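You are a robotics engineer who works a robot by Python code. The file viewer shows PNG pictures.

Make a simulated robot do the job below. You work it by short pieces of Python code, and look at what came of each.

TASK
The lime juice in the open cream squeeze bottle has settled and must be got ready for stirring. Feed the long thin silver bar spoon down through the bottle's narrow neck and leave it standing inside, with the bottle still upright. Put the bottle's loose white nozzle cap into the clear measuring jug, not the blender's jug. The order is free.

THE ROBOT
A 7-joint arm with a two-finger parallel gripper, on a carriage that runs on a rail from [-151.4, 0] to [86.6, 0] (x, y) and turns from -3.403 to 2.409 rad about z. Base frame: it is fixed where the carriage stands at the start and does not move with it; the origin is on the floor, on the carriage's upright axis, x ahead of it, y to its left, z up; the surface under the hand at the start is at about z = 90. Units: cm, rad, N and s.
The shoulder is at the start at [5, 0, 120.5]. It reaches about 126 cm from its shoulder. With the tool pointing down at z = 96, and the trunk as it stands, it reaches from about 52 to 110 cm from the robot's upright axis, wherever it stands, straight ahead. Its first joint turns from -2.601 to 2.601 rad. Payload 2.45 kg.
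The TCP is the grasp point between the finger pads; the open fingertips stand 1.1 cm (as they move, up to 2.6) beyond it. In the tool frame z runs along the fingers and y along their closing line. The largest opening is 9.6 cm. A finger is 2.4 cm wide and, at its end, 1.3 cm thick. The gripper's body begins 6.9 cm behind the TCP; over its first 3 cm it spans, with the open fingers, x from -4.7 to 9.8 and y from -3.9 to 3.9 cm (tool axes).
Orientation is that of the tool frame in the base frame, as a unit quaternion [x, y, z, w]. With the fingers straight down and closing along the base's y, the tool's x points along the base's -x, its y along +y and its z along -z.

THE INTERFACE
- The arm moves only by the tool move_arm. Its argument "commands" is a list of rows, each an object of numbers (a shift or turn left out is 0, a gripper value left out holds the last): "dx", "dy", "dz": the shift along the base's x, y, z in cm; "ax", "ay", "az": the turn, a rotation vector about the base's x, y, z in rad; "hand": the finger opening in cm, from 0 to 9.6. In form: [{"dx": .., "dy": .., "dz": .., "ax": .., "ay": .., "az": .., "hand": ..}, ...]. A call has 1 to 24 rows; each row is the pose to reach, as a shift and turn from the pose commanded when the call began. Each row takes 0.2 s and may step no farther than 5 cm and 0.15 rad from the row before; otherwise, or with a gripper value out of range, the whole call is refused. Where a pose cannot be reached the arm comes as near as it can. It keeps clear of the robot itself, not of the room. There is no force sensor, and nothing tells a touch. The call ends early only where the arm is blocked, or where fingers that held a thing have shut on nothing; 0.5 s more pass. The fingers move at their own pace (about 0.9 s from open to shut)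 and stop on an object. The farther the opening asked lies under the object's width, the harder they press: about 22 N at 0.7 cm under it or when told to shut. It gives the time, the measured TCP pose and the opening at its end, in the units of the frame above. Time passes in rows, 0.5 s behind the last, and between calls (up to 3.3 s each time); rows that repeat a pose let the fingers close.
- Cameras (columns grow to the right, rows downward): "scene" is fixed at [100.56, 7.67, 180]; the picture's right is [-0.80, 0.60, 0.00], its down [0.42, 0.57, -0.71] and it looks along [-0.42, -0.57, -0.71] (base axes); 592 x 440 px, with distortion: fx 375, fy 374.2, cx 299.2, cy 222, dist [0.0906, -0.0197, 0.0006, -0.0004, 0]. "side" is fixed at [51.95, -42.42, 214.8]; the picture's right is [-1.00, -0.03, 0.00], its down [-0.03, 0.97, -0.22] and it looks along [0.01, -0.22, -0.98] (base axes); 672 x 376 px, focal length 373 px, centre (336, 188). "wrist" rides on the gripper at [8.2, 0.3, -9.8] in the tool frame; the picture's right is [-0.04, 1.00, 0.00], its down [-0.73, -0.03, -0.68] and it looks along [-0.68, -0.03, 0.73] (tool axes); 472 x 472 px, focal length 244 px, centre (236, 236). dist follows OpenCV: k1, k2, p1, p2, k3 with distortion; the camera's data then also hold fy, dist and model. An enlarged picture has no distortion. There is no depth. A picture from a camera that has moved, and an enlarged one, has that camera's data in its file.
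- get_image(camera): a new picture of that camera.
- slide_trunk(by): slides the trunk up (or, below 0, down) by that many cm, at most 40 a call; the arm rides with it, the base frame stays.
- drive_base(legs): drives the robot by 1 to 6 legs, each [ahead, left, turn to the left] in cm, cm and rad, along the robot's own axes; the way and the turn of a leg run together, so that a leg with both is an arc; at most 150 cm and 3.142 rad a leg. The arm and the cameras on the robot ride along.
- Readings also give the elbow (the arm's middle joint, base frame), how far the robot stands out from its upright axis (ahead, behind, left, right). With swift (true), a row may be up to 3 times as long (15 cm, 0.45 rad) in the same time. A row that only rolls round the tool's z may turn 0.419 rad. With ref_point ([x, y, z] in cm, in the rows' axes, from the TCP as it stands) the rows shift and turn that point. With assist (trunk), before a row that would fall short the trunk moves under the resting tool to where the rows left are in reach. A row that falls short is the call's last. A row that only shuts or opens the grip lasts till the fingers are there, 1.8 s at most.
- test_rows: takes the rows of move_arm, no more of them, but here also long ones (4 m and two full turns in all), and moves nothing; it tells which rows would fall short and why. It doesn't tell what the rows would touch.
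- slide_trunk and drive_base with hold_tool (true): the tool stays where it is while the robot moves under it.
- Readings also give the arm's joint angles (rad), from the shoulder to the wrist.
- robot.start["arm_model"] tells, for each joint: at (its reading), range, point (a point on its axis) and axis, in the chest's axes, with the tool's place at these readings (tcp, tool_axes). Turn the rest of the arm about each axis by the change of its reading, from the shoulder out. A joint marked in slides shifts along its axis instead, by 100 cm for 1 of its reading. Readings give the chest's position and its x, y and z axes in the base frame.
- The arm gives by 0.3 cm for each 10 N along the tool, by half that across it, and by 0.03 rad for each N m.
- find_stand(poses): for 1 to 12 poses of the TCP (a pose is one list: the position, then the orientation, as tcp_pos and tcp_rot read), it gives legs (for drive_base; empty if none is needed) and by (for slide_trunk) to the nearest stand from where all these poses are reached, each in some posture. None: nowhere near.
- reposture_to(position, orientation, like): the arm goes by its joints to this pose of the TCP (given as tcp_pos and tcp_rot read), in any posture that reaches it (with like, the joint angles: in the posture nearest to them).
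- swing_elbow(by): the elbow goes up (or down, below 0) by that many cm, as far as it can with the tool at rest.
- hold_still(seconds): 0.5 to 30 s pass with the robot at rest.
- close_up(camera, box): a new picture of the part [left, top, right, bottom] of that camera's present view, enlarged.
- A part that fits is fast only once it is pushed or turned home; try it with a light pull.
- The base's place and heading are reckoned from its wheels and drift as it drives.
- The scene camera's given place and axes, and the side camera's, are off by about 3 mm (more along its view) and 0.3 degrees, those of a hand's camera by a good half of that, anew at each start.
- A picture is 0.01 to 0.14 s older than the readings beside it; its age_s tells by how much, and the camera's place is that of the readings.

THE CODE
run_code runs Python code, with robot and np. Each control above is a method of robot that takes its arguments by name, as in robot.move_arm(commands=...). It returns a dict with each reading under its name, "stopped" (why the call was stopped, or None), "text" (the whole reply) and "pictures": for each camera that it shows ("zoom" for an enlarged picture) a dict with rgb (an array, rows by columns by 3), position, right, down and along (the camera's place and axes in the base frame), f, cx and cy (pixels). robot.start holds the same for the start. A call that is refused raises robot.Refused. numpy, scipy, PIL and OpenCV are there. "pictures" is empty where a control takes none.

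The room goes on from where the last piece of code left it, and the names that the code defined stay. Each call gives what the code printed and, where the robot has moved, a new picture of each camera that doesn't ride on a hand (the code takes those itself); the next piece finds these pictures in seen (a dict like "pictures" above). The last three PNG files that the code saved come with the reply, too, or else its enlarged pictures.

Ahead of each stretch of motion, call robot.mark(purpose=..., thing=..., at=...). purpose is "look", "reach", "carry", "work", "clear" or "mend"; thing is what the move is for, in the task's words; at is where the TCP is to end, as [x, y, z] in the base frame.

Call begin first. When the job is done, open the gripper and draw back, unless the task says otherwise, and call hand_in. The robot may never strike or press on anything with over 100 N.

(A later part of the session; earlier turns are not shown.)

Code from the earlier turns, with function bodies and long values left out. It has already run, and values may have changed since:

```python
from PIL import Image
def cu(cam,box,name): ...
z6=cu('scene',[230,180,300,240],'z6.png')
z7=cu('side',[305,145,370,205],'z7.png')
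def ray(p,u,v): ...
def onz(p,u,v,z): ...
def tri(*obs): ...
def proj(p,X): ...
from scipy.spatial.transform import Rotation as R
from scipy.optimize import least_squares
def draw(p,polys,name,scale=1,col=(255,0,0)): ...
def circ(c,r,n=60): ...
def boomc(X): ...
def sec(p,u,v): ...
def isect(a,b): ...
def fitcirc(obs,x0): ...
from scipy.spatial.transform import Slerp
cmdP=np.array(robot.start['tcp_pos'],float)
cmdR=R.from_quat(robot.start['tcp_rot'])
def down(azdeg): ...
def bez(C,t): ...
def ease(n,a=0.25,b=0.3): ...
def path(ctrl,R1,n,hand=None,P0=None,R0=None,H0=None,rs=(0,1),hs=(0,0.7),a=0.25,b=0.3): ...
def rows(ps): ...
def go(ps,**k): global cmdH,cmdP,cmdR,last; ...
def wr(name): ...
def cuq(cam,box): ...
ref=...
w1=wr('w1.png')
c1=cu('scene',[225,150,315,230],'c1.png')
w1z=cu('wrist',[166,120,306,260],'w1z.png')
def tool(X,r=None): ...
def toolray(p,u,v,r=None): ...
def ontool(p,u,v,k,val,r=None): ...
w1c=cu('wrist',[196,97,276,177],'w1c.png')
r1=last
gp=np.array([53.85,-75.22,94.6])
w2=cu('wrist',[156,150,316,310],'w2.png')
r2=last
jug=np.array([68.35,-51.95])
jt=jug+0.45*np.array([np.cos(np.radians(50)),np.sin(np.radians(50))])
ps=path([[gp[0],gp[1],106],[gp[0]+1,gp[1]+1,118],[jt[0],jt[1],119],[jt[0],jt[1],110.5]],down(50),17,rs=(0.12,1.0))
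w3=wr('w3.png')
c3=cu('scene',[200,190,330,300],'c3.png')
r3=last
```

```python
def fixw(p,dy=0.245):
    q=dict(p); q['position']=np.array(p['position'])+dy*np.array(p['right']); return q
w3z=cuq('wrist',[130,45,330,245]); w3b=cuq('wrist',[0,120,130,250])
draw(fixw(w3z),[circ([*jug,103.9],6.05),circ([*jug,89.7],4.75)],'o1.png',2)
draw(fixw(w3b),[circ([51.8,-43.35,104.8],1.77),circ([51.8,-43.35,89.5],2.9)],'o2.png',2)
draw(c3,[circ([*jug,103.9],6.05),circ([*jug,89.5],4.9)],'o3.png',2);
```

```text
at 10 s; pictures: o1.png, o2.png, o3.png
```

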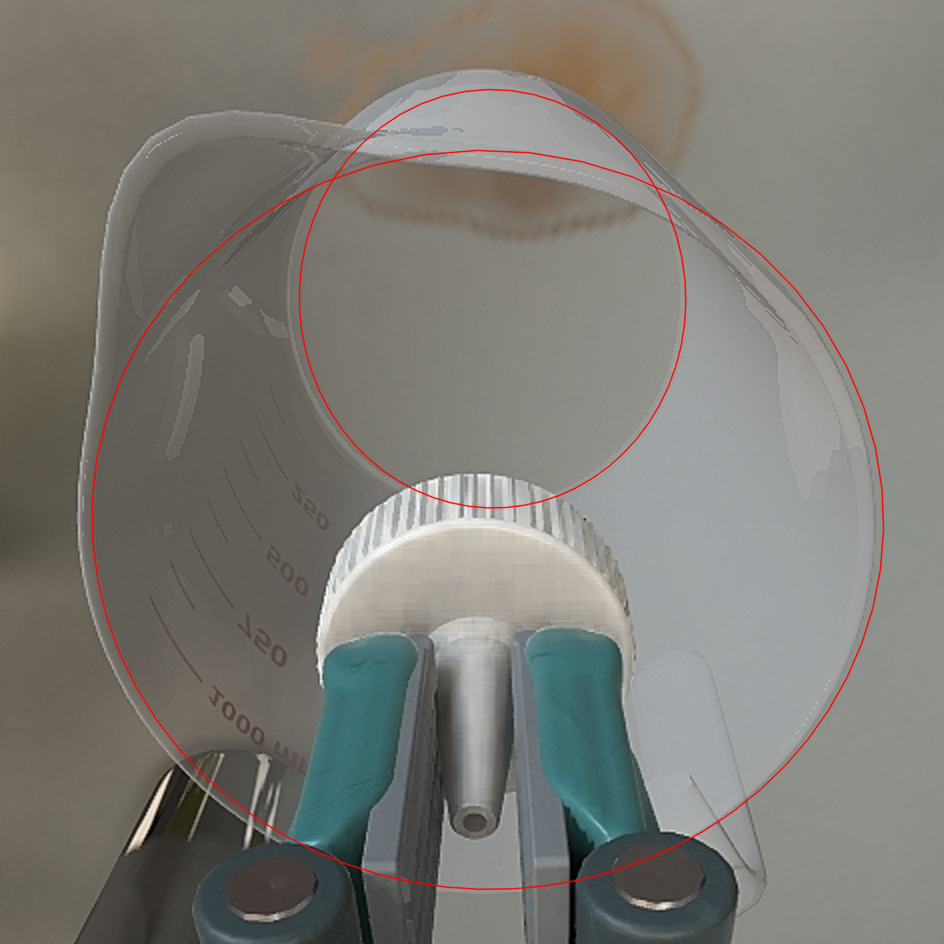

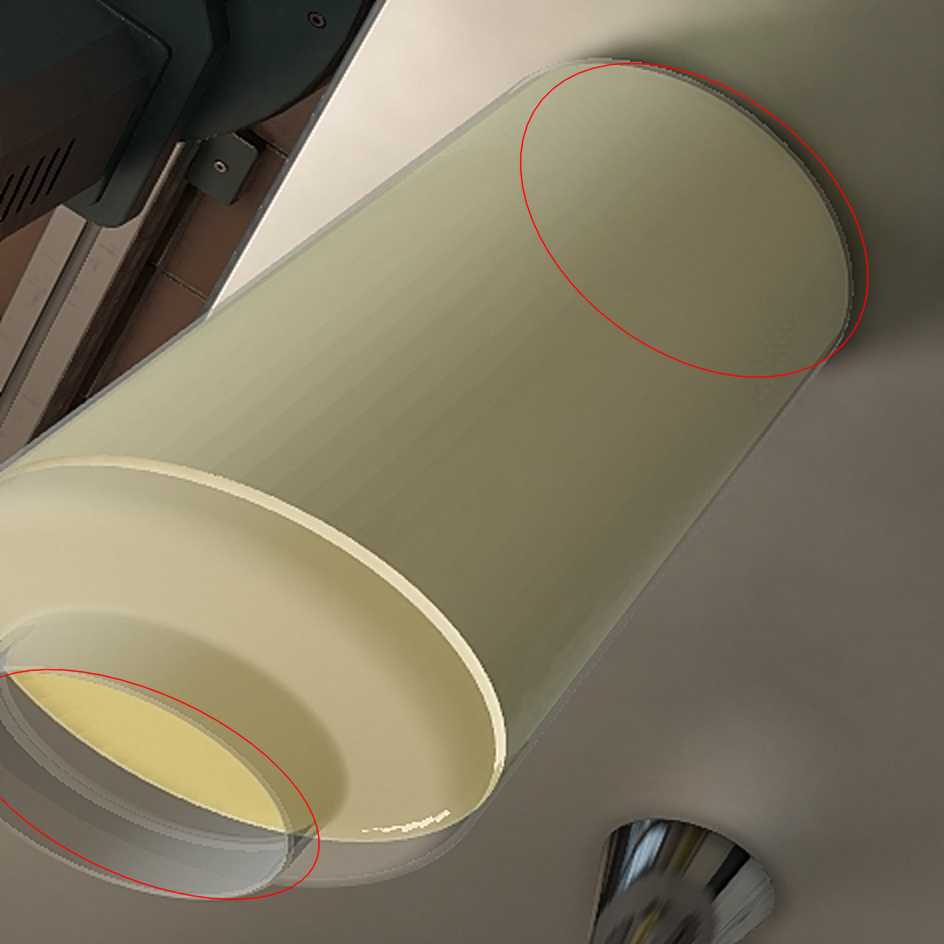

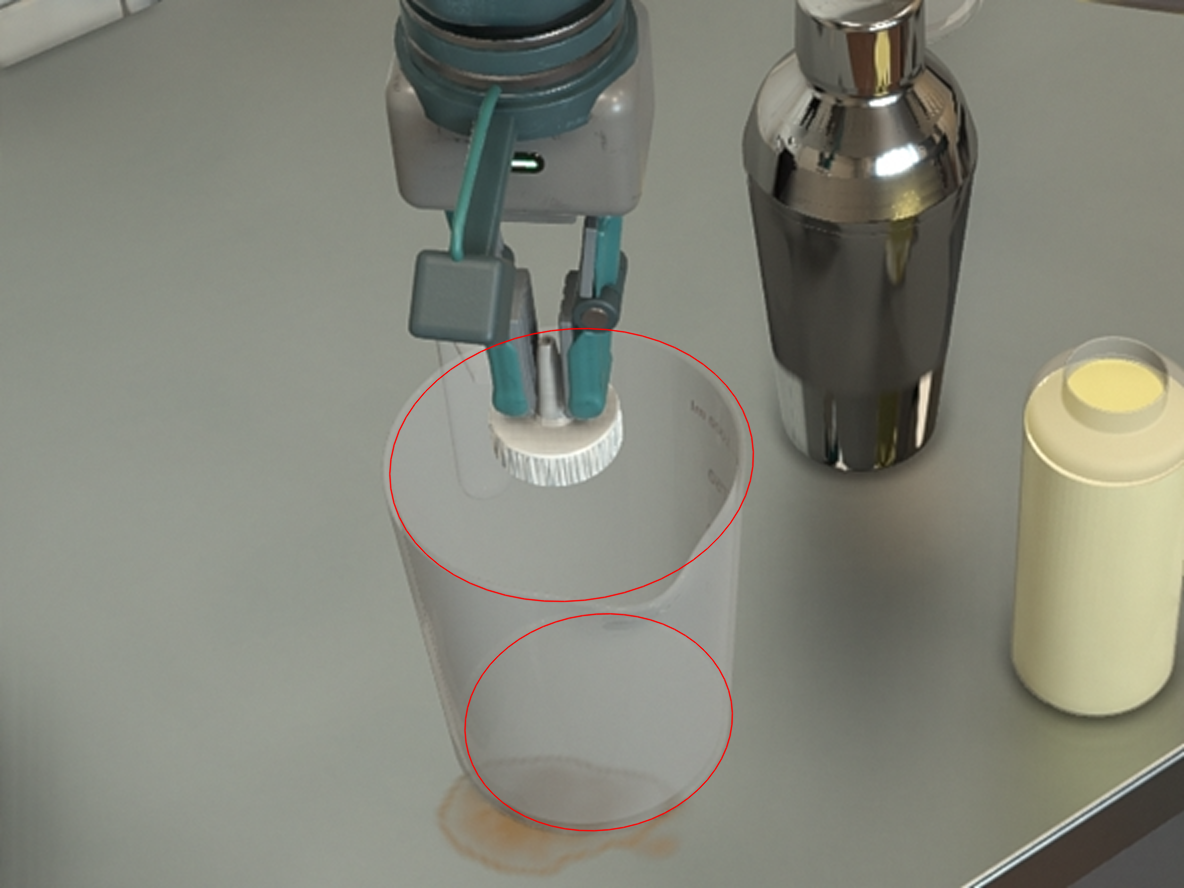

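```python
ps=path([[jt[0],jt[1],95.05]],cmdR,10,a=0.25,b=0.6)
r=go(ps)
w4=wr('w4.png')
c4=cu('scene',[215,210,315,300],'c4.png')
r4=last
```

```text
rows 10 max step 2.69 0
time: 12.6
tcp_pos: [68.68, -51.52, 95.13]
tcp_rot: [0.906, 0.424, -0.001, 0.0]
width: 1.08
joint angles: [0.681, 1.525, 0.18, 0.18, -0.002, -1.525, 1.585]
elbow: [60.82, -45.35, 117.1]
joints allow a turn about the tool's z of: [1.396, -4.538]
trunk travel left (down, up): [-71.0, 0.0]
robot x, y, heading: [0.21, -0.13, 0.003]
stands out: [107.6, 172.4, 26.3, 56.7]
chest position: [-0.09, 0.01, 120.39]
chest axes: [[1.0, 0.0, 0.0], [0.0, 1.0, 0.0], [0.0, 0.0, 1.0]]
stopped None cmd [ 68.639 -51.605  95.05 ] err [0.041 0.085 0.08 ] [-0.001  0.002  0.003]
c4.png (444, 592, 3) {'position': array([100.56,   7.67, 180.  ]), 'right': array([-0.802,  0.598,  0.   ]), 'down': array([ 0.422,  0.566, -0.709]), 'along': array([-0.424, -0.568, -0.705]), 'f': 1854.0, 'cx': 464.0, 'cy': 59.3, 'age_s': 0.045}
at 13 s; pictures: scene, side, w4.png, c4.png
```

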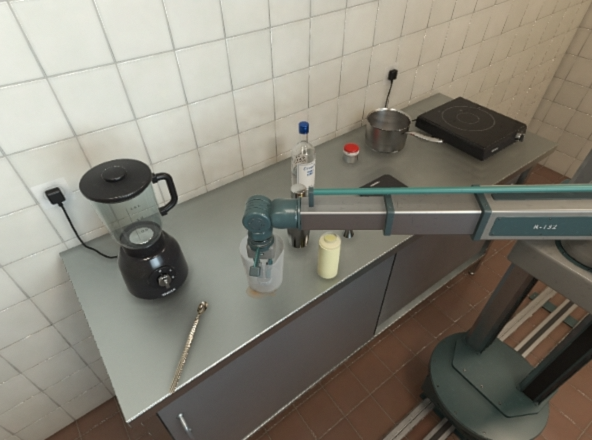

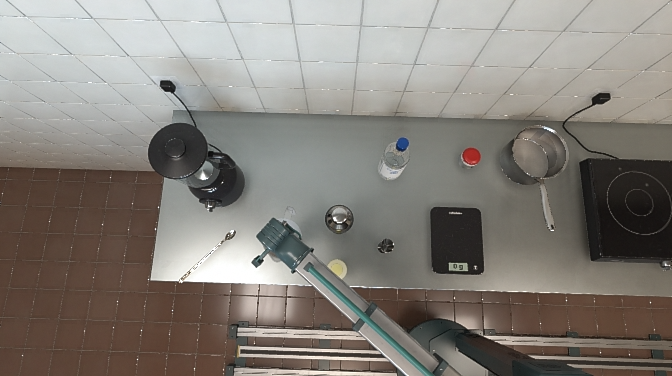

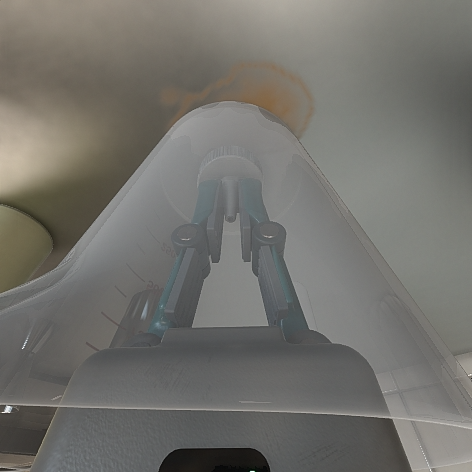

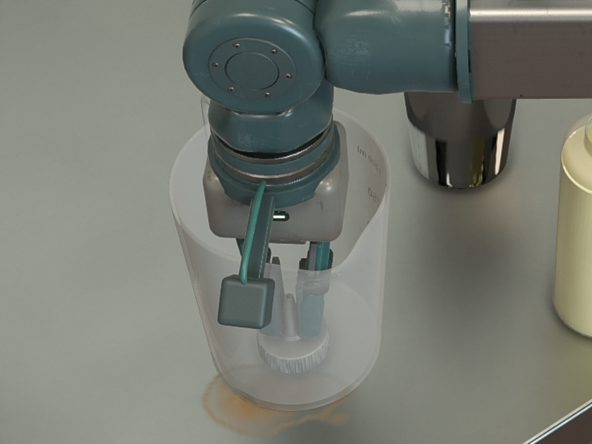

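```python
se=np.array([103.05,-38.04]); sb=np.array([86.19,-55.27]); sd=(se-sb)/np.linalg.norm(se-sb); saz=np.degrees(np.arctan2(sd[1],sd[0])); sg=se-4.8*sd
print(sg,saz)
robot.mark(purpose='clear',thing='white nozzle cap',at=[*jt.round(2).tolist(),108.5])
ps=[(cmdP.copy(),cmdR,3.2)]+path([[jt[0],jt[1],108.5]],cmdR,6,a=0.4,b=0.2)
r=go(ps)
w5=wr('w5.png'); r5=last
if r['stopped'] is None:
    robot.mark(purpose='reach',thing='bar spoon',at=[*sg.round(2).tolist(),92.2])
    ps=path([[jt[0]+4,jt[1]+1.5,112],[sg[0],sg[1],113],[sg[0],sg[1],100]],down(saz),12,hand=3.2)
    print(np.array([p for p,_,_ in ps]))
    r=go(ps); r6=last
    w6=wr('w6.png')
    c6=cu('scene',[110,280,250,400],'c6.png')
```

```text
[ 99.693 -41.471] 45.62184235961944
rows 7 max step 3.2 0
time: 15.1
tcp_pos: [68.69, -51.5, 108.54]
tcp_rot: [0.906, 0.424, -0.001, 0.0]
width: 3.22
joint angles: [0.681, 1.688, 0.182, 0.182, -0.002, -1.688, 1.583]
elbow: [60.85, -45.21, 128.94]
joints allow a turn about the tool's z of: [1.396, -4.538]
trunk travel left (down, up): [-71.0, 0.0]
robot x, y, heading: [0.21, -0.13, 0.003]
stands out: [107.6, 172.4, 26.3, 56.8]
chest position: [-0.09, 0.01, 120.39]
chest axes: [[1.0, 0.0, 0.0], [0.0, 1.0, 0.0], [0.0, 0.0, 1.0]]
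stopped None cmd [ 68.639 -51.605 108.5  ] err [0.051 0.105 0.04 ] [-0.001  0.002  0.003]
[[ 69.216 -51.396 108.901]
 [ 71.149 -50.73  109.681]
 [ 74.545 -49.598 110.392]
 [ 78.689 -48.239 110.749]
 [ 82.85  -46.887 110.7  ]
 [ 86.99  -45.548 110.242]
 [ 91.053 -44.24  109.284]
 [ 94.897 -43.006 107.616]
 [ 97.968 -42.022 105.031]
 [ 99.355 -41.579 102.389]
 [ 99.673 -41.477 100.604]
 [ 99.693 -41.471 100.   ]]
rows 12 max step 4.38 0.009
time: 17.9
tcp_pos: [99.74, -41.41, 100.03]
tcp_rot: [0.922, 0.388, -0.001, -0.004]
width: 3.22
joint angles: [0.414, 1.583, 0.288, 0.288, 0.003, -1.587, 1.932]
elbow: [90.63, -37.26, 121.58]
joints allow a turn about the tool's z of: [1.047, -4.887]
trunk travel left (down, up): [-71.0, 0.0]
robot x, y, heading: [0.21, -0.13, 0.003]
stands out: [108.3, 172.4, 26.3, 46.4]
chest position: [-0.09, 0.01, 120.39]
chest axes: [[1.0, 0.0, 0.0], [0.0, 1.0, 0.0], [0.0, 0.0, 1.0]]
stopped None cmd [ 99.693 -41.471 100.   ] err [0.047 0.061 0.03 ] [0.007 0.005 0.   ]
c6.png (444, 592, 3) {'position': array([100.56,   7.67, 180.  ]), 'right': array([-0.802,  0.598,  0.   ]), 'down': array([ 0.422,  0.566, -0.709]), 'along': array([-0.424, -0.568, -0.705]), 'f': 1411.0, 'cx': 734.4, 'cy': -213.5, 'age_s': 0.026}
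at 18 s; pictures: scene, side, w5.png, w6.png, c6.png
```

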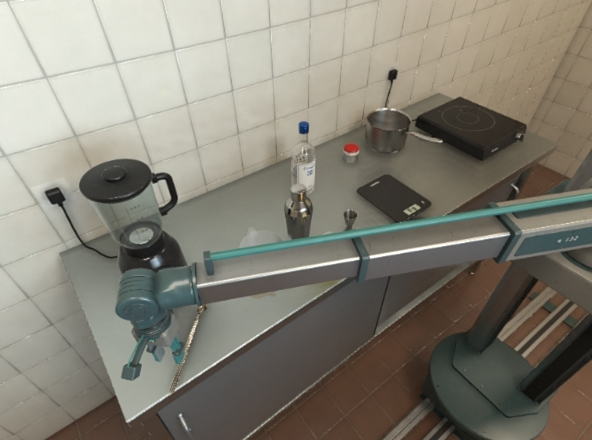

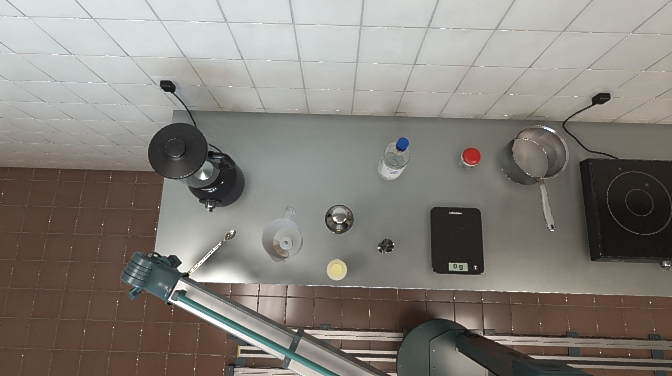

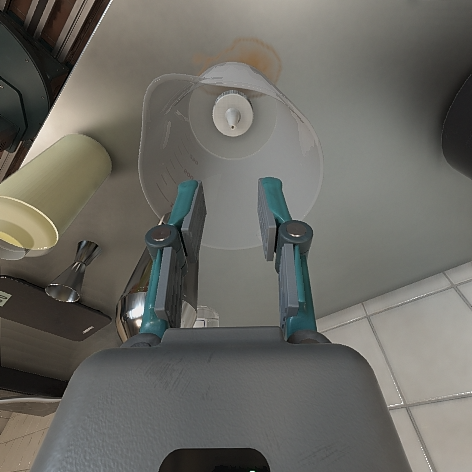

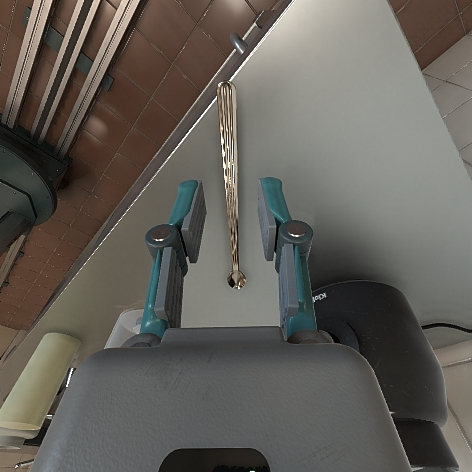

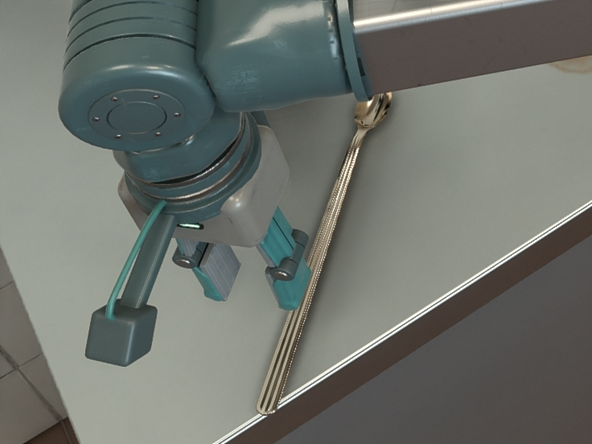

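```python
w6a=cu('wrist',[170,65,290,185],'w6a.png')
w6b=cu('wrist',[185,205,285,305],'w6b.png')
im=np.zeros((444+376,1344,3),np.uint8)
im[:444,:592]=ref['sb']['rgb']; im[:444,672:672+592]=ref['se']['rgb']; im[444:,:672]=ref['tb']['rgb']; im[444:,672:]=ref['te']['rgb']
Image.fromarray(im).save('refs.png')
for p,rr in [(w1,r1),(w2,r2),(w3,r3),(w4,r4),(w5,r5),(w6,r6)]:
    print(tool(p['position'],rr),R.from_quat(rr['tcp_rot']).inv().apply(p['along']))
```

```text
w6a.png (472, 472, 3) {'position': array([105.54, -35.94, 110.05]), 'right': array([ 0.686, -0.727, -0.005]), 'down': array([-0.533, -0.507,  0.677]), 'along': array([-0.495, -0.462, -0.736]), 'f': 959.8, 'cx': 259.6, 'cy': 672.6, 'age_s': 0.042}
w6b.png (472, 472, 3) {'position': array([105.54, -35.94, 110.05]), 'right': array([ 0.686, -0.727, -0.005]), 'down': array([-0.533, -0.507,  0.677]), 'along': array([-0.495, -0.462, -0.736]), 'f': 1151.8, 'cx': 240.7, 'cy': 146.3, 'age_s': 0.042}
[ 8.221  0.383 -9.978] [-0.679 -0.027  0.734]
[ 8.09   0.382 -9.824] [-0.68  -0.026  0.733]
[ 8.35   0.342 -9.755] [-0.679 -0.025  0.734]
[ 8.172  0.348 -9.805] [-0.678 -0.026  0.734]
[ 8.063  0.217 -9.775] [-0.677 -0.026  0.735]
[  7.979   0.241 -10.012] [-0.678 -0.025  0.735]
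at 18 s; pictures: w6a.png, w6b.png, refs.png
```

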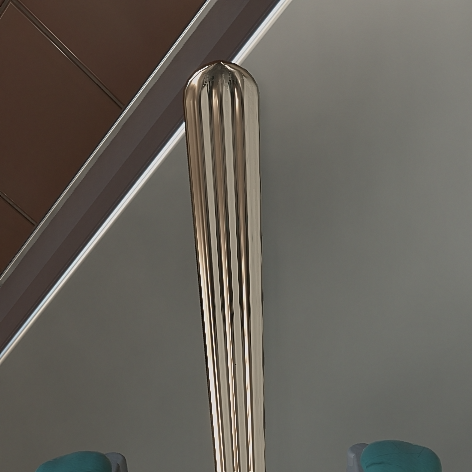

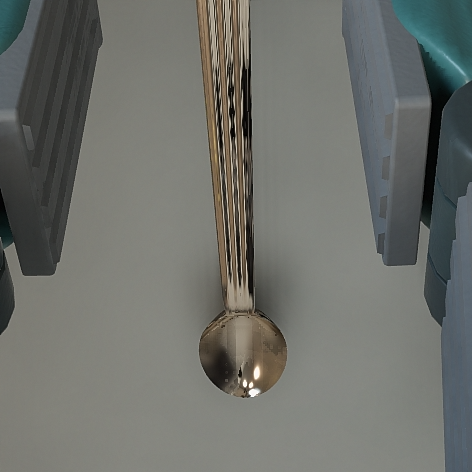

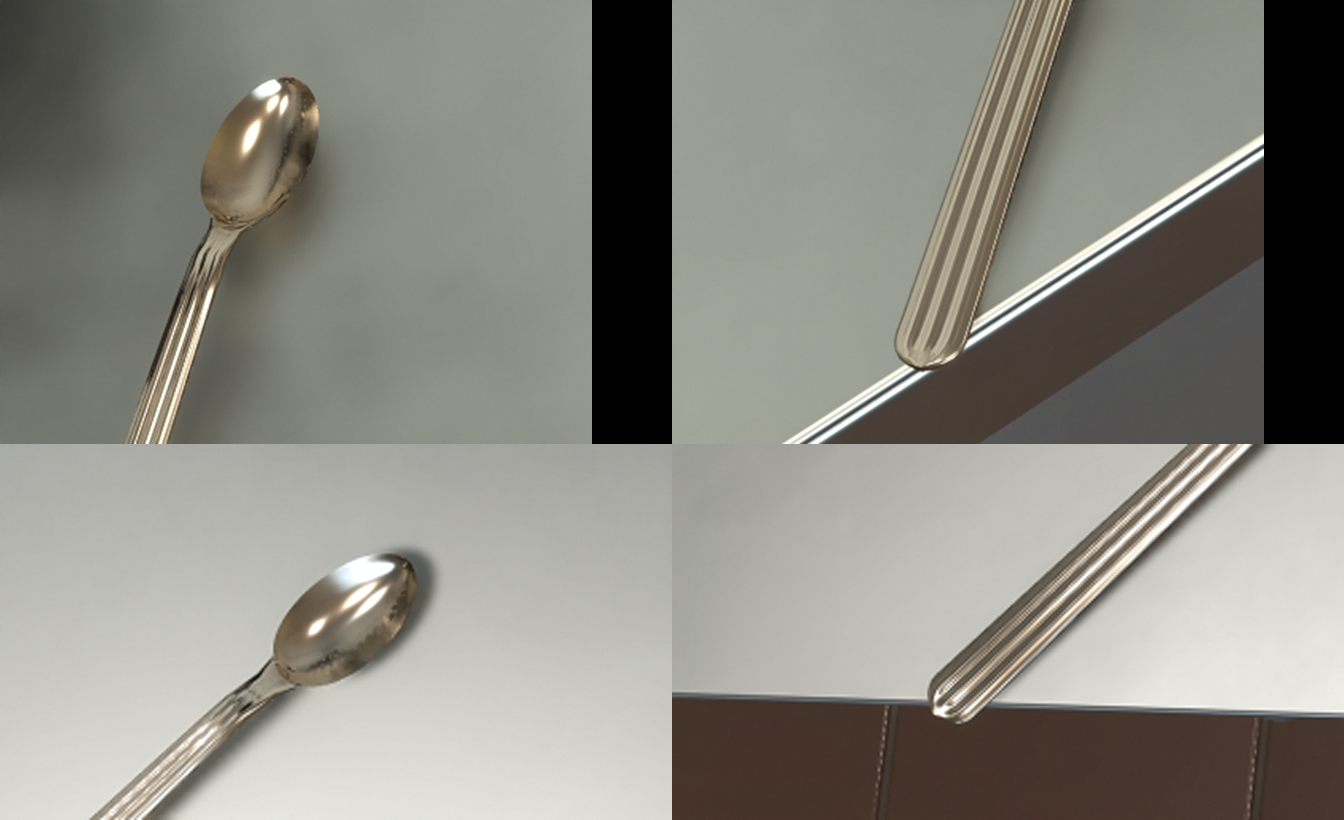

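```python
CAM=np.array([8.2,0.38+0.245,-9.87])
ax_t={k:np.mean([R.from_quat(rr['tcp_rot']).inv().apply(p[k]) for p,rr in [(w1,r1),(w2,r2),(w3,r3),(w4,r4),(w5,r5),(w6,r6)]],axis=0) for k in ['right','down','along']}
def W(p,rr):
    q=dict(p); Rt=R.from_quat(rr['tcp_rot']); q['position']=np.array(rr['tcp_pos'])+Rt.apply(CAM)
    for k in ax_t: q[k]=Rt.apply(ax_t[k])
    return q
A=W(w1c,r1);B=W(w2,r2)
top=[(A,88,250),(A,379,245),(A,234,397),(A,120,343),(A,345,345),(B,121.5,105),(B,321,100)]
bot=[(A,232,78),(A,165,97),(A,300,95)]
def res(x):
    cx,cy,zt,r_,zb,H=x
    o=[np.linalg.norm(onz(p,u,v,zt)[:2]-[cx,cy])-r_ for p,u,v in top]+[np.linalg.norm(onz(p,u,v,zb)[:2]-[cx,cy])-r_ for p,u,v in bot]
    o+=list(onz(A,234,361,H)[:2]-[cx,cy])+list(onz(B,220,204,H)[:2]-[cx,cy]); o.append((r_-2.1)*0.5)
    return o
s=least_squares(res,[53.7,-75.3,91,2.1,89.6,94]); print(s.x,s.fun)
print('pad tips pinched',ontool(B,194,90,0,1.2,r2),ontool(B,244,87,0,1.2,r2))
Wa=W(w6a,r6);Wb=W(w6b,r6)
print('end w+side',tri((Wa,220,61),(ref['te'],933-672,714-444)),'w+scene',tri((Wa,220,61),(ref['se'],922-672,370)))
print('bowl tip',tri((Wb,243,398),(ref['tb'],411,560-444)),tri((Wb,243,398),(ref['sb'],292,77)))
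for z in (89.6,90):
    a,b,c=onz(ref['se'],898-672,330,z),onz(ref['se'],1013-672,0,z),onz(ref['se'],966-672,345,z)
    d=(b-a)/np.linalg.norm(b-a); print(z,'width scene',np.linalg.norm(np.cross(c-a,d)),'width wrist',np.linalg.norm(onz(Wa,183,97,z)-onz(Wa,259.5,95,z)))
for p,u,v,z in [(Wa,220,61,89.8),(Wa,221.5,96,89.85),(Wa,230.5,290,90.15),(Wa,239.5,470,90.6),(Wb,237,290,91.2),(Wb,243,350,90.5),(Wb,243,398,90.6)]:
    X=onz(p,u,v,z); print(X,tool(X,r6))
print('bowl width',np.linalg.norm(onz(Wb,199,348,90.5)-onz(Wb,287,348,90.5)))
# counter edge
for p,u,v in [(Wa,0,360),(Wa,287,0)]: print(onz(p,u,v,89.6))
for p,u,v in [(W(w3b,r3),385/2,0),(W(w3b,r3),208/2,317/2)]: print(onz(p,u,v,89.6))
```

```text
[ 53.697 -75.179  90.977   2.119  89.783  94.283] [ 0.014 -0.028  0.     0.021 -0.02  -0.015  0.033  0.003  0.002 -0.006
 -0.016 -0.009  0.039  0.03   0.009]
pad tips pinched [ 1.2   -0.443  2.346] [1.2   0.513 2.392]
end w+side (array([102.76, -37.91,  89.84]), [0.01, 0.01]) w+scene (array([103.07, -37.75,  90.28]), [0.27, 0.27])
bowl tip (array([ 85.79, -55.06,  90.52]), [0.03, 0.03]) (array([ 86.42, -54.52,  91.16]), [0.08, 0.08])
89.6 width scene 1.421582665055835 width wrist 1.4189110838741175
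90 width scene 1.41529247627241 width wrist 1.3909589894452283
[102.75  -37.909  89.8  ] [ 4.594 -0.212 10.238]
[102.367 -38.291  89.85 ] [ 4.054 -0.219 10.187]
[ 99.956 -40.713  90.15 ] [ 0.637 -0.252  9.883]
[ 97.196 -43.514  90.6  ] [-3.294 -0.271  9.428]
[ 89.719 -51.097  91.2  ] [-13.944  -0.321   8.815]
[ 87.384 -53.512  90.5  ] [-17.303  -0.297   9.511]
[ 85.862 -54.956  90.6  ] [-19.4    -0.376   9.409]
bowl width 2.406478093706661
[ 95.12  -38.175  89.6  ]
[104.205 -38.169  89.6  ]
[ 51.623 -38.136  89.6  ]
[ 43.313 -38.163  89.6  ]
at 18 s; pictures: none, as the robot has not moved
```

```python
sgp=np.array([99.22,-41.47,92.35])
robot.mark(purpose='reach',thing='bar spoon',at=sgp.tolist())
ps=path([[sgp[0],sgp[1],97],sgp],down(45.4),7,a=0.25,b=0.6)
r=go(ps); r7=last
w7=cu('wrist',[130,100,330,300],'w7.png')
c7=cu('scene',[145,335,215,395],'c7.png')
```

```text
rows 7 max step 1.9 0.001
time: 19.4
tcp_pos: [99.09, -41.58, 92.6]
tcp_rot: [0.922, 0.388, 0.0, -0.003]
width: 3.22
joint angles: [0.415, 1.51, 0.286, 0.286, 0.003, -1.513, 1.93]
elbow: [90.41, -37.22, 114.85]
joints allow a turn about the tool's z of: [1.047, -4.887]
trunk travel left (down, up): [-71.0, 0.0]
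robot x, y, heading: [0.21, -0.13, 0.003]
stands out: [107.9, 172.4, 26.3, 46.4]
chest position: [-0.11, 0.02, 120.4]
chest axes: [[1.0, 0.0, 0.0002], [0.0, 1.0, -0.0001], [-0.0002, 0.0001, 1.0]]
stopped None cmd [ 99.22 -41.47  92.35] err [-0.13 -0.11  0.25] [0.006 0.002 0.004]
w7.png (472, 472, 3) {'position': array([105.22, -35.92, 102.4 ]), 'right': array([ 0.685, -0.729, -0.004]), 'down': array([-0.534, -0.505,  0.678]), 'along': array([-0.496, -0.462, -0.735]), 'f': 575.9, 'cx': 250.2, 'cy': 321.0, 'age_s': 0.02}
c7.png (444, 592, 3) {'position': array([100.56,   7.67, 180.  ]), 'right': array([-0.802,  0.598,  0.   ]), 'down': array([ 0.422,  0.566, -0.709]), 'along': array([-0.424, -0.568, -0.705]), 'f': 2833.3, 'cx': 1176.7, 'cy': -836.8, 'age_s': 0.037}
at 19 s; pictures: scene, side, w7.png, c7.png
```

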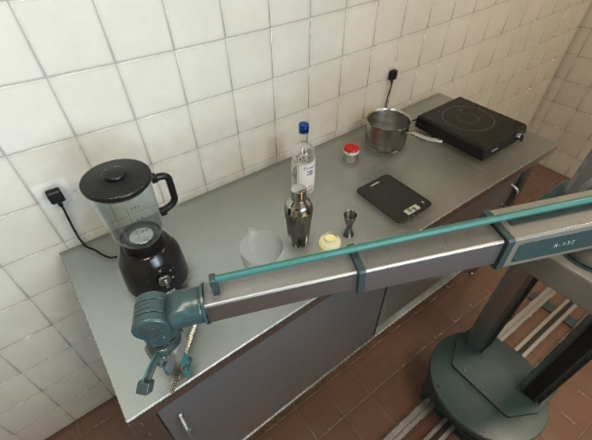

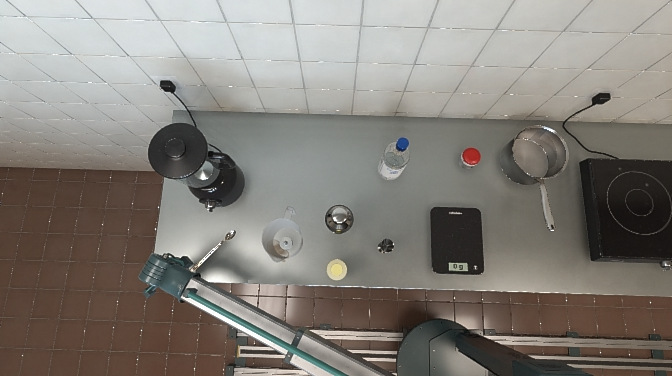

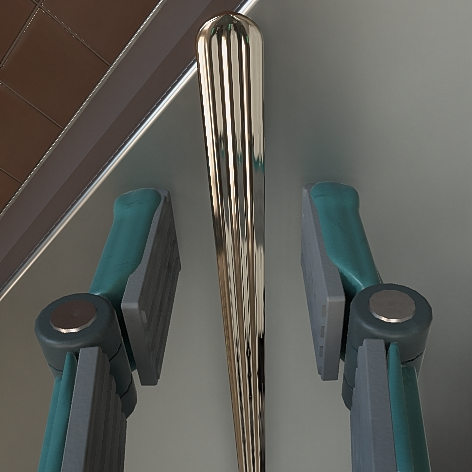

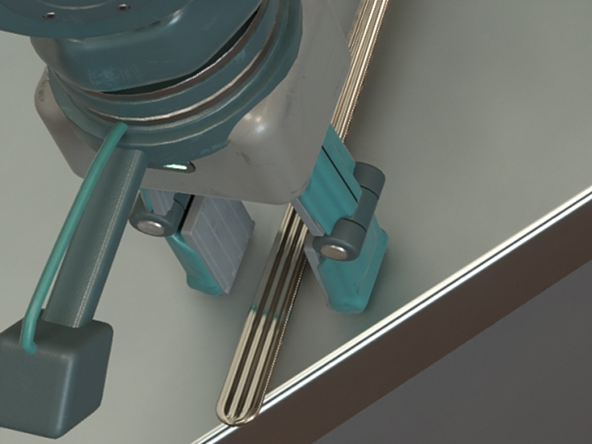

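```python
w7z=cuq('wrist',[186,155,276,245]); c7z=cuq('scene',[160,358,196,385])
for p,n in [(w7z,'o1.png'),(c7z,'o2.png')]: draw(p,[],n,2)
```

```text
at 19 s; pictures: o1.png, o2.png
```

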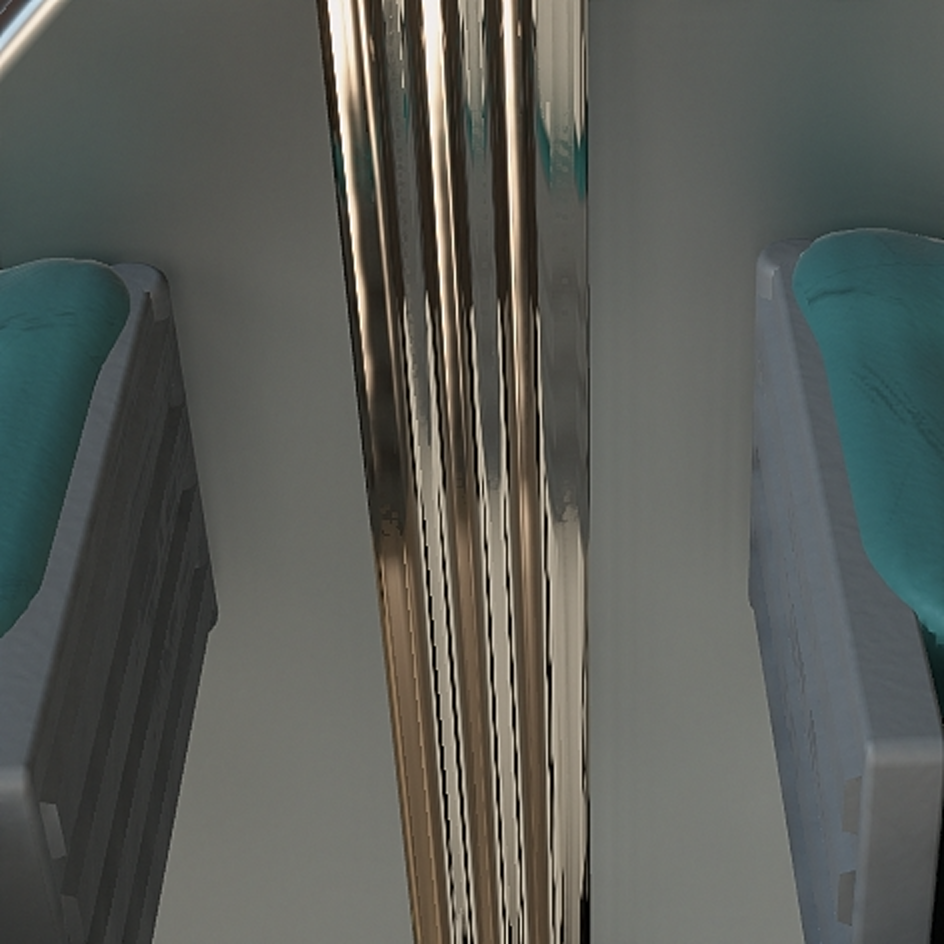

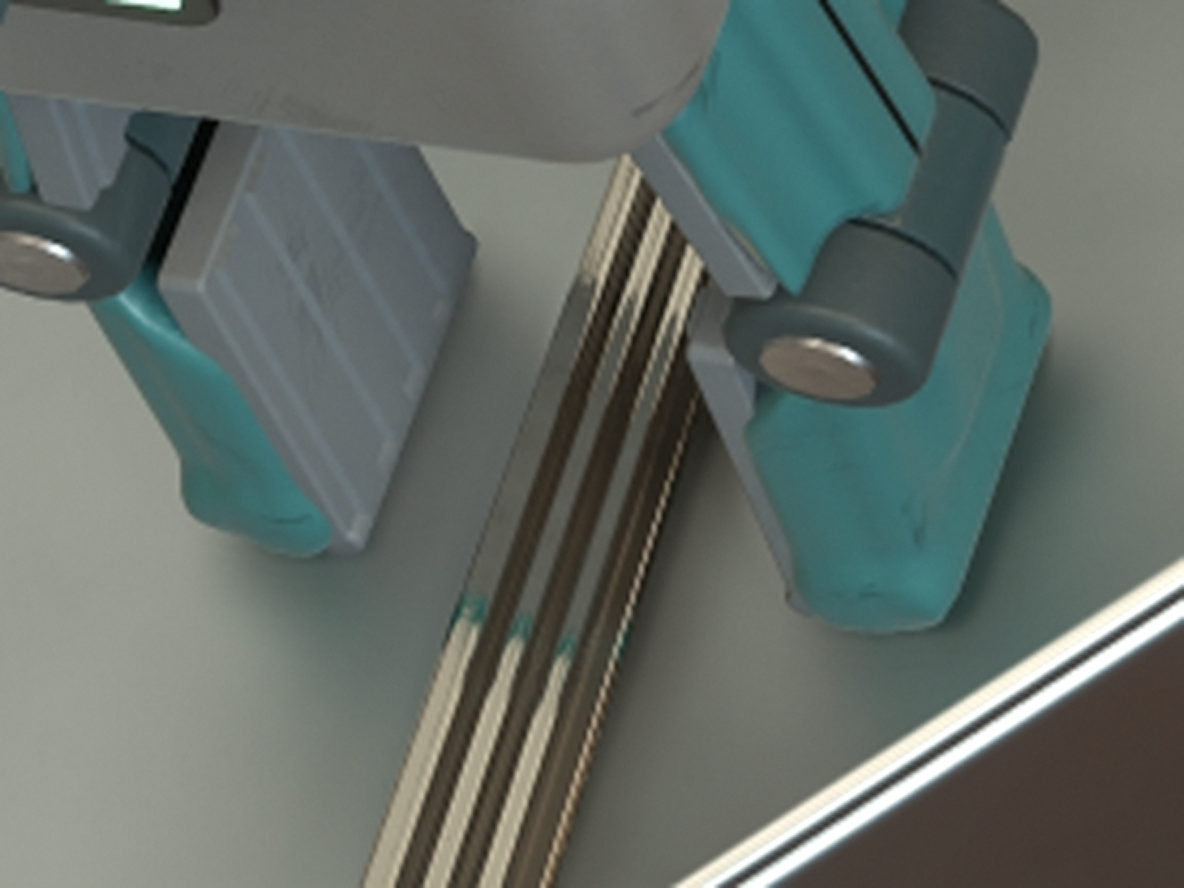

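```python
sgp=np.array([99.22,-41.47,92.56])
robot.mark(purpose='reach',thing='bar spoon',at=sgp.tolist())
r=go([(sgp,cmdR,2.2),(sgp,cmdR,0.0)]); r8=last
w8=cu('wrist',[130,100,330,300],'w8.png')
w8f=wr('w8f.png')
c8=cu('scene',[145,335,215,395],'c8.png')
```

```text
rows 2 max step 0.21 0
time: 20.3
tcp_pos: [99.08, -41.58, 92.61]
tcp_rot: [0.922, 0.387, 0.001, 0.0]
width: 1.31
joint angles: [0.415, 1.51, 0.286, 0.286, 0.002, -1.51, 1.93]
elbow: [89.96, -37.62, 114.77]
joints allow a turn about the tool's z of: [1.047, -4.887]
trunk travel left (down, up): [-71.0, 0.0]
robot x, y, heading: [0.21, -0.13, 0.003]
stands out: [107.8, 172.4, 26.3, 46.4]
chest position: [-0.09, 0.01, 120.39]
chest axes: [[1.0, 0.0, 0.0], [0.0, 1.0, 0.0], [0.0, 0.0, 1.0]]
stopped None cmd [ 99.22 -41.47  92.56] err [-0.14 -0.11  0.05] [ 0.001 -0.002  0.002]
w8.png (472, 472, 3) {'position': array([105.2 , -35.89, 102.38]), 'right': array([ 0.685, -0.728, -0.   ]), 'down': array([-0.536, -0.505,  0.676]), 'along': array([-0.493, -0.463, -0.737]), 'f': 575.9, 'cx': 250.2, 'cy': 321.0, 'age_s': 0.05}
c8.png (444, 592, 3) {'position': array([100.56,   7.67, 180.  ]), 'right': array([-0.802,  0.598,  0.   ]), 'down': array([ 0.422,  0.566, -0.709]), 'along': array([-0.424, -0.568, -0.705]), 'f': 2833.3, 'cx': 1176.7, 'cy': -836.8, 'age_s': 0.033}
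at 20 s; pictures: scene, side, w8.png, w8f.png, c8.png
```

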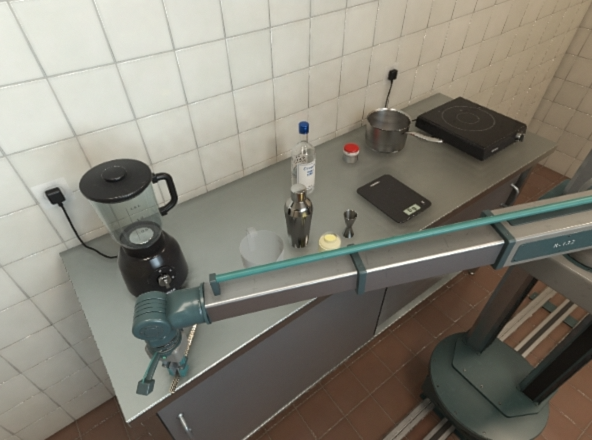

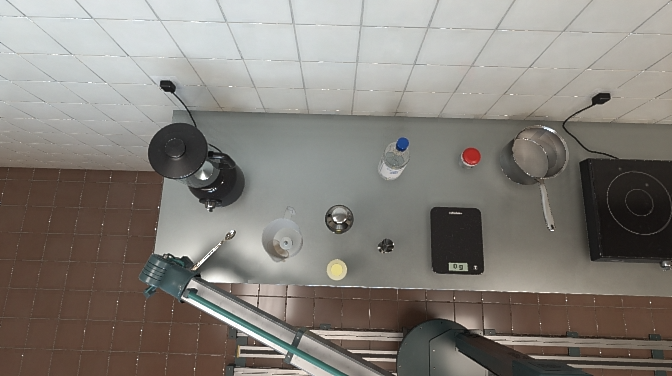

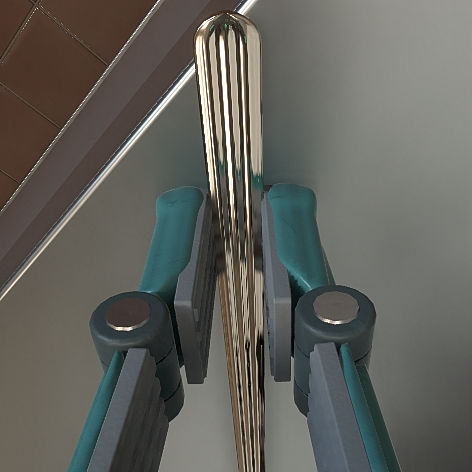

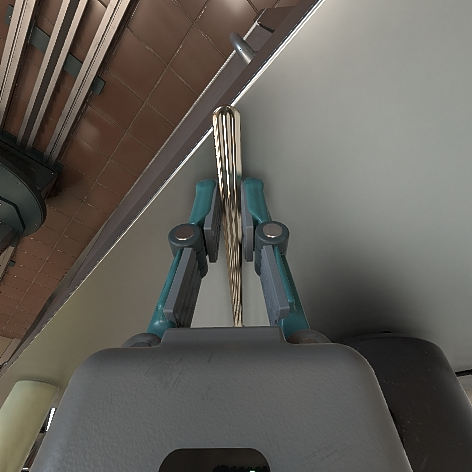

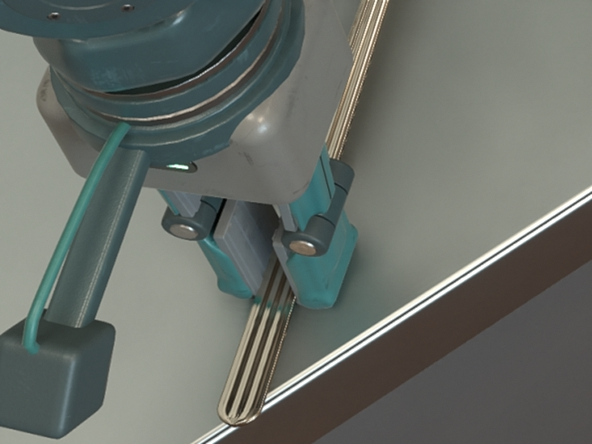

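```python
def horiz(azdeg):
    a=np.radians(azdeg); z=np.array([np.cos(a),np.sin(a),0]); x=np.array([0,0,1.]); return R.from_matrix(np.c_[x,np.cross(z,x),z])
tip_t=tool([85.85,-54.97,90.8],r8); print('tip in tool',tip_t)
Rf=horiz(15); neck=np.array([51.9,-43.25])
Pf=np.r_[neck,127.0]-Rf.apply([0,0,1.9])
Rm=Slerp([0,1],R.concatenate([cmdR,Rf]))(0.3)
Pm=np.array([97.5,-41.3,107.5])
ps=path([[99.22,-41.47,100],Pm],Rm,9,rs=(0.08,1),a=0.45,b=0.25)
ps2=path([[94,-40.5,124],[80,-40.0,131],[62,-42,130.5],Pf+[1,0,2.5],Pf],Rf,22,P0=Pm,R0=Rm,rs=(0,0.75),a=0.2,b=0.35)
for p,q,_ in ps+ps2: print(p,p+q.apply(tip_t))
print(robot.test_rows(commands=rows((ps+ps2)[::2]+[(Pf-[0,0,17.5],Rf,None),(Pf-[0,0,17.5]-Rf.apply([0,0,10]),Rf,None)]))['text'])
robot.mark(purpose='carry',thing='bar spoon',at=Pf.round(2).tolist())
r=go(ps); r9=last
w9=cu('wrist',[130,100,330,300],'w9.png')
c9=cu('scene',[110,240,270,380],'c9.png')
t9=cu('side',[130,205,270,305],'t9.png')
```

```text
tip in tool [-18.827  -0.065   1.775]
[ 99.219 -41.47   92.88 ] [ 85.953 -54.829  91.104]
[ 99.207 -41.469  93.835] [ 85.937 -54.817  92.017]
[ 99.156 -41.464  95.426] [ 85.806 -54.558  92.616]
[ 99.019 -41.45   97.65 ] [ 85.642 -54.142  93.46 ]
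[ 98.767 -41.425 100.213] [ 85.481 -53.586  94.451]
[ 98.416 -41.39  102.765] [ 85.354 -52.956  95.468]
[ 97.975 -41.347 105.265] [ 85.261 -52.265  96.504]
[ 97.625 -41.312 106.944] [ 85.217 -51.763  97.227]
[ 97.5 -41.3 107.5] [ 85.206 -51.59   97.472]
[ 97.41  -41.28  107.908] [ 85.18  -51.482  97.712]
[ 97.108 -41.221 109.114] [ 85.081 -51.155  98.425]
[ 96.482 -41.125 111.087] [ 84.827 -50.6    99.599]
[ 95.341 -40.998 113.748] [ 84.277 -49.805 101.193]
[ 93.502 -40.867 116.808] [ 83.276 -48.815 103.029]
[ 91.171 -40.776 119.596] [ 81.914 -47.817 104.685]
[ 88.446 -40.74  122.004] [ 80.266 -46.849 106.086]
[ 85.416 -40.764 124.015] [ 78.412 -45.924 107.225]
[ 82.167 -40.85  125.65 ] [ 76.426 -45.053 108.129]
[ 78.769 -40.994 126.941] [ 74.367 -44.241 108.839]
[ 75.272 -41.192 127.928] [ 72.273 -43.494 109.399]
[ 71.714 -41.441 128.646] [ 70.167 -42.815 109.849]
[ 68.118 -41.735 129.125] [ 68.063 -42.209 110.22 ]
[ 64.504 -42.072 129.382] [ 65.963 -41.682 110.532]
[ 61.002 -42.436 129.426] [ 62.699 -41.914 110.6  ]
[ 57.955 -42.782 129.289] [ 59.653 -42.259 110.462]
[ 55.391 -43.092 129.018] [ 57.089 -42.569 110.191]
[ 53.317 -43.354 128.644] [ 55.014 -42.831 109.817]
[ 51.743 -43.555 128.19 ] [ 53.44  -43.033 109.363]
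[ 50.69  -43.685 127.681] [ 52.388 -43.163 108.854]
[ 50.176 -43.737 127.205] [ 51.874 -43.214 108.378]
[ 50.065 -43.742 127.   ] [ 51.763 -43.219 108.173]
rows 18 max step 17.5 0.192
every row is in reach
rows 9 max step 2.58 0.091
time: 22.6
tcp_pos: [97.43, -41.27, 107.68]
tcp_rot: [0.919, 0.317, 0.233, -0.03]
width: 1.31
joint angles: [0.499, 1.637, 0.248, 0.248, 0.393, -1.368, 1.95]
elbow: [79.84, -40.85, 126.33]
joints allow a turn about the tool's z of: [1.047, -4.887]
trunk travel left (down, up): [-71.0, 0.0]
robot x, y, heading: [0.21, -0.13, 0.003]
stands out: [107.6, 172.4, 26.3, 51.4]
chest position: [-0.08, 0.02, 120.39]
chest axes: [[1.0, 0.0, 0.0], [0.0, 1.0, -0.0001], [0.0, 0.0001, 1.0]]
stopped None cmd [ 97.5 -41.3 107.5] err [-0.07  0.03  0.18] [-0.002  0.001 -0.001]
w9.png (472, 472, 3) {'position': array([ 99.46, -38.86, 120.  ]), 'right': array([ 0.569, -0.819,  0.074]), 'down': array([-0.801, -0.532,  0.274]), 'along': array([-0.185, -0.215, -0.959]), 'f': 575.9, 'cx': 250.2, 'cy': 321.0, 'age_s': 0.042}
c9.png (444, 592, 3) {'position': array([100.56,   7.67, 180.  ]), 'right': array([-0.802,  0.598,  0.   ]), 'down': array([ 0.422,  0.566, -0.709]), 'along': array([-0.424, -0.568, -0.705]), 'f': 1204.6, 'cx': 639.5, 'cy': -56.6, 'age_s': 0.025}
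t9.png (376, 672, 3) {'position': array([ 51.95, -42.42, 214.8 ]), 'right': array([-1.  , -0.03,  0.  ]), 'down': array([-0.029,  0.975, -0.222]), 'along': array([ 0.007, -0.222, -0.975]), 'f': 1401.2, 'cx': 847.4, 'cy': -63.9, 'age_s': 0.028}
at 23 s; pictures: scene, side, w9.png, c9.png, t9.png
```

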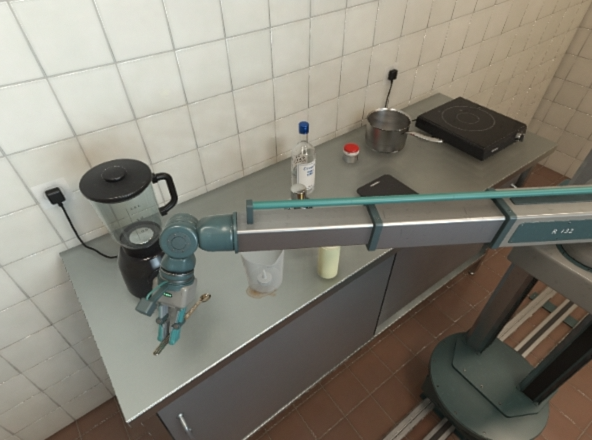

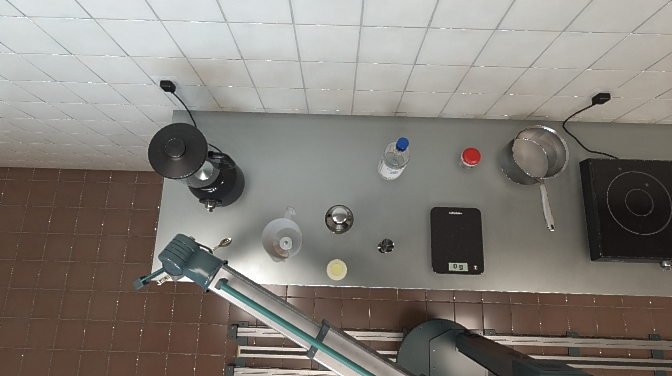

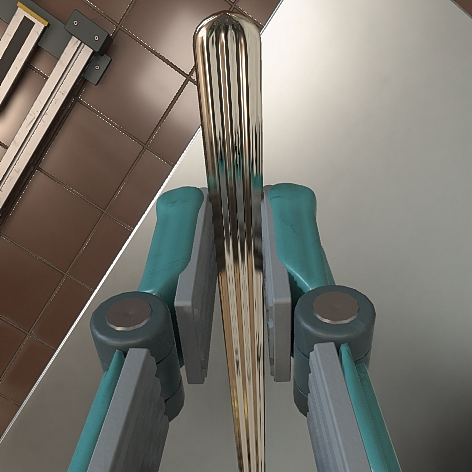

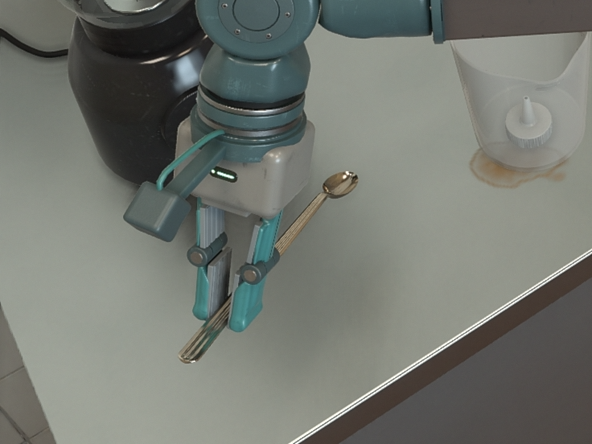

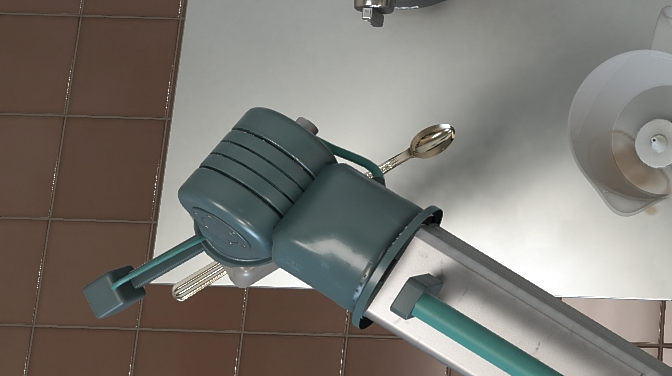

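```python
X,e=tri((c9,357,175),(t9,453,129)); print('tip',X,e,tool(X,r9))
X,e=tri((c9,184,361),(t9,174,296)); print('end',X,e,tool(X,r9))
print('before: tip',tool([86.19,-55.27,90.04],r8),'end',tool([103.05,-38.04,89.3],r8))
Pf=Pf+[0,0,0.3]
ps2=path([[94,-40.5,125],[80,-39.5,132],[62,-42,130.5],Pf+[1,0,2.5],Pf],Rf,22,rs=(0,0.75),a=0.2,b=0.35)
r=go(ps2); r10=last
w10=wr('w10.png')
c10=cu('scene',[270,130,400,290],'c10.png')
t10=cu('side',[300,240,390,310],'t10.png')
```

```text
tip [ 85.27 -51.68  96.73] [0.02, 0.02] [-19.212   0.033   2.655]
end [102.3  -38.05 107.  ] [0.28, 0.28] [4.889 0.275 3.251]
before: tip [-18.804   0.387   2.536] end [5.301 0.351 3.32 ]
rows 22 max step 3.67 0.096
time: 27.4
tcp_pos: [50.07, -43.58, 127.48]
tcp_rot: [0.7, 0.093, 0.701, -0.094]
width: 1.31
joint angles: [1.115, 1.695, 0.047, 0.047, 1.548, -1.382, 1.698]
elbow: [24.65, -40.31, 125.95]
joints allow a turn about the tool's z of: [1.222, -4.712]
trunk travel left (down, up): [-71.0, 0.0]
robot x, y, heading: [0.21, -0.13, 0.003]
stands out: [107.6, 172.4, 26.3, 54.3]
chest position: [-0.09, 0.01, 120.39]
chest axes: [[1.0, 0.0, 0.0], [0.0, 1.0, 0.0], [0.0, 0.0, 1.0]]
stopped None cmd [ 50.065 -43.742 127.3  ] err [0.005 0.162 0.18 ] [ 0.002 -0.001  0.004]
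c10.png (444, 592, 3) {'position': array([100.56,   7.67, 180.  ]), 'right': array([-0.802,  0.598,  0.   ]), 'down': array([ 0.422,  0.566, -0.709]), 'along': array([-0.424, -0.568, -0.705]), 'f': 1043.6, 'cx': 197.0, 'cy': 255.1, 'age_s': 0.025}
t10.png (376, 672, 3) {'position': array([ 51.95, -42.42, 214.8 ]), 'right': array([-1.  , -0.03,  0.  ]), 'down': array([-0.029,  0.975, -0.222]), 'along': array([ 0.007, -0.222, -0.975]), 'f': 2001.8, 'cx': 287.7, 'cy': -279.3, 'age_s': 0.028}
at 27 s; pictures: scene, side, w10.png, c10.png, t10.png
```

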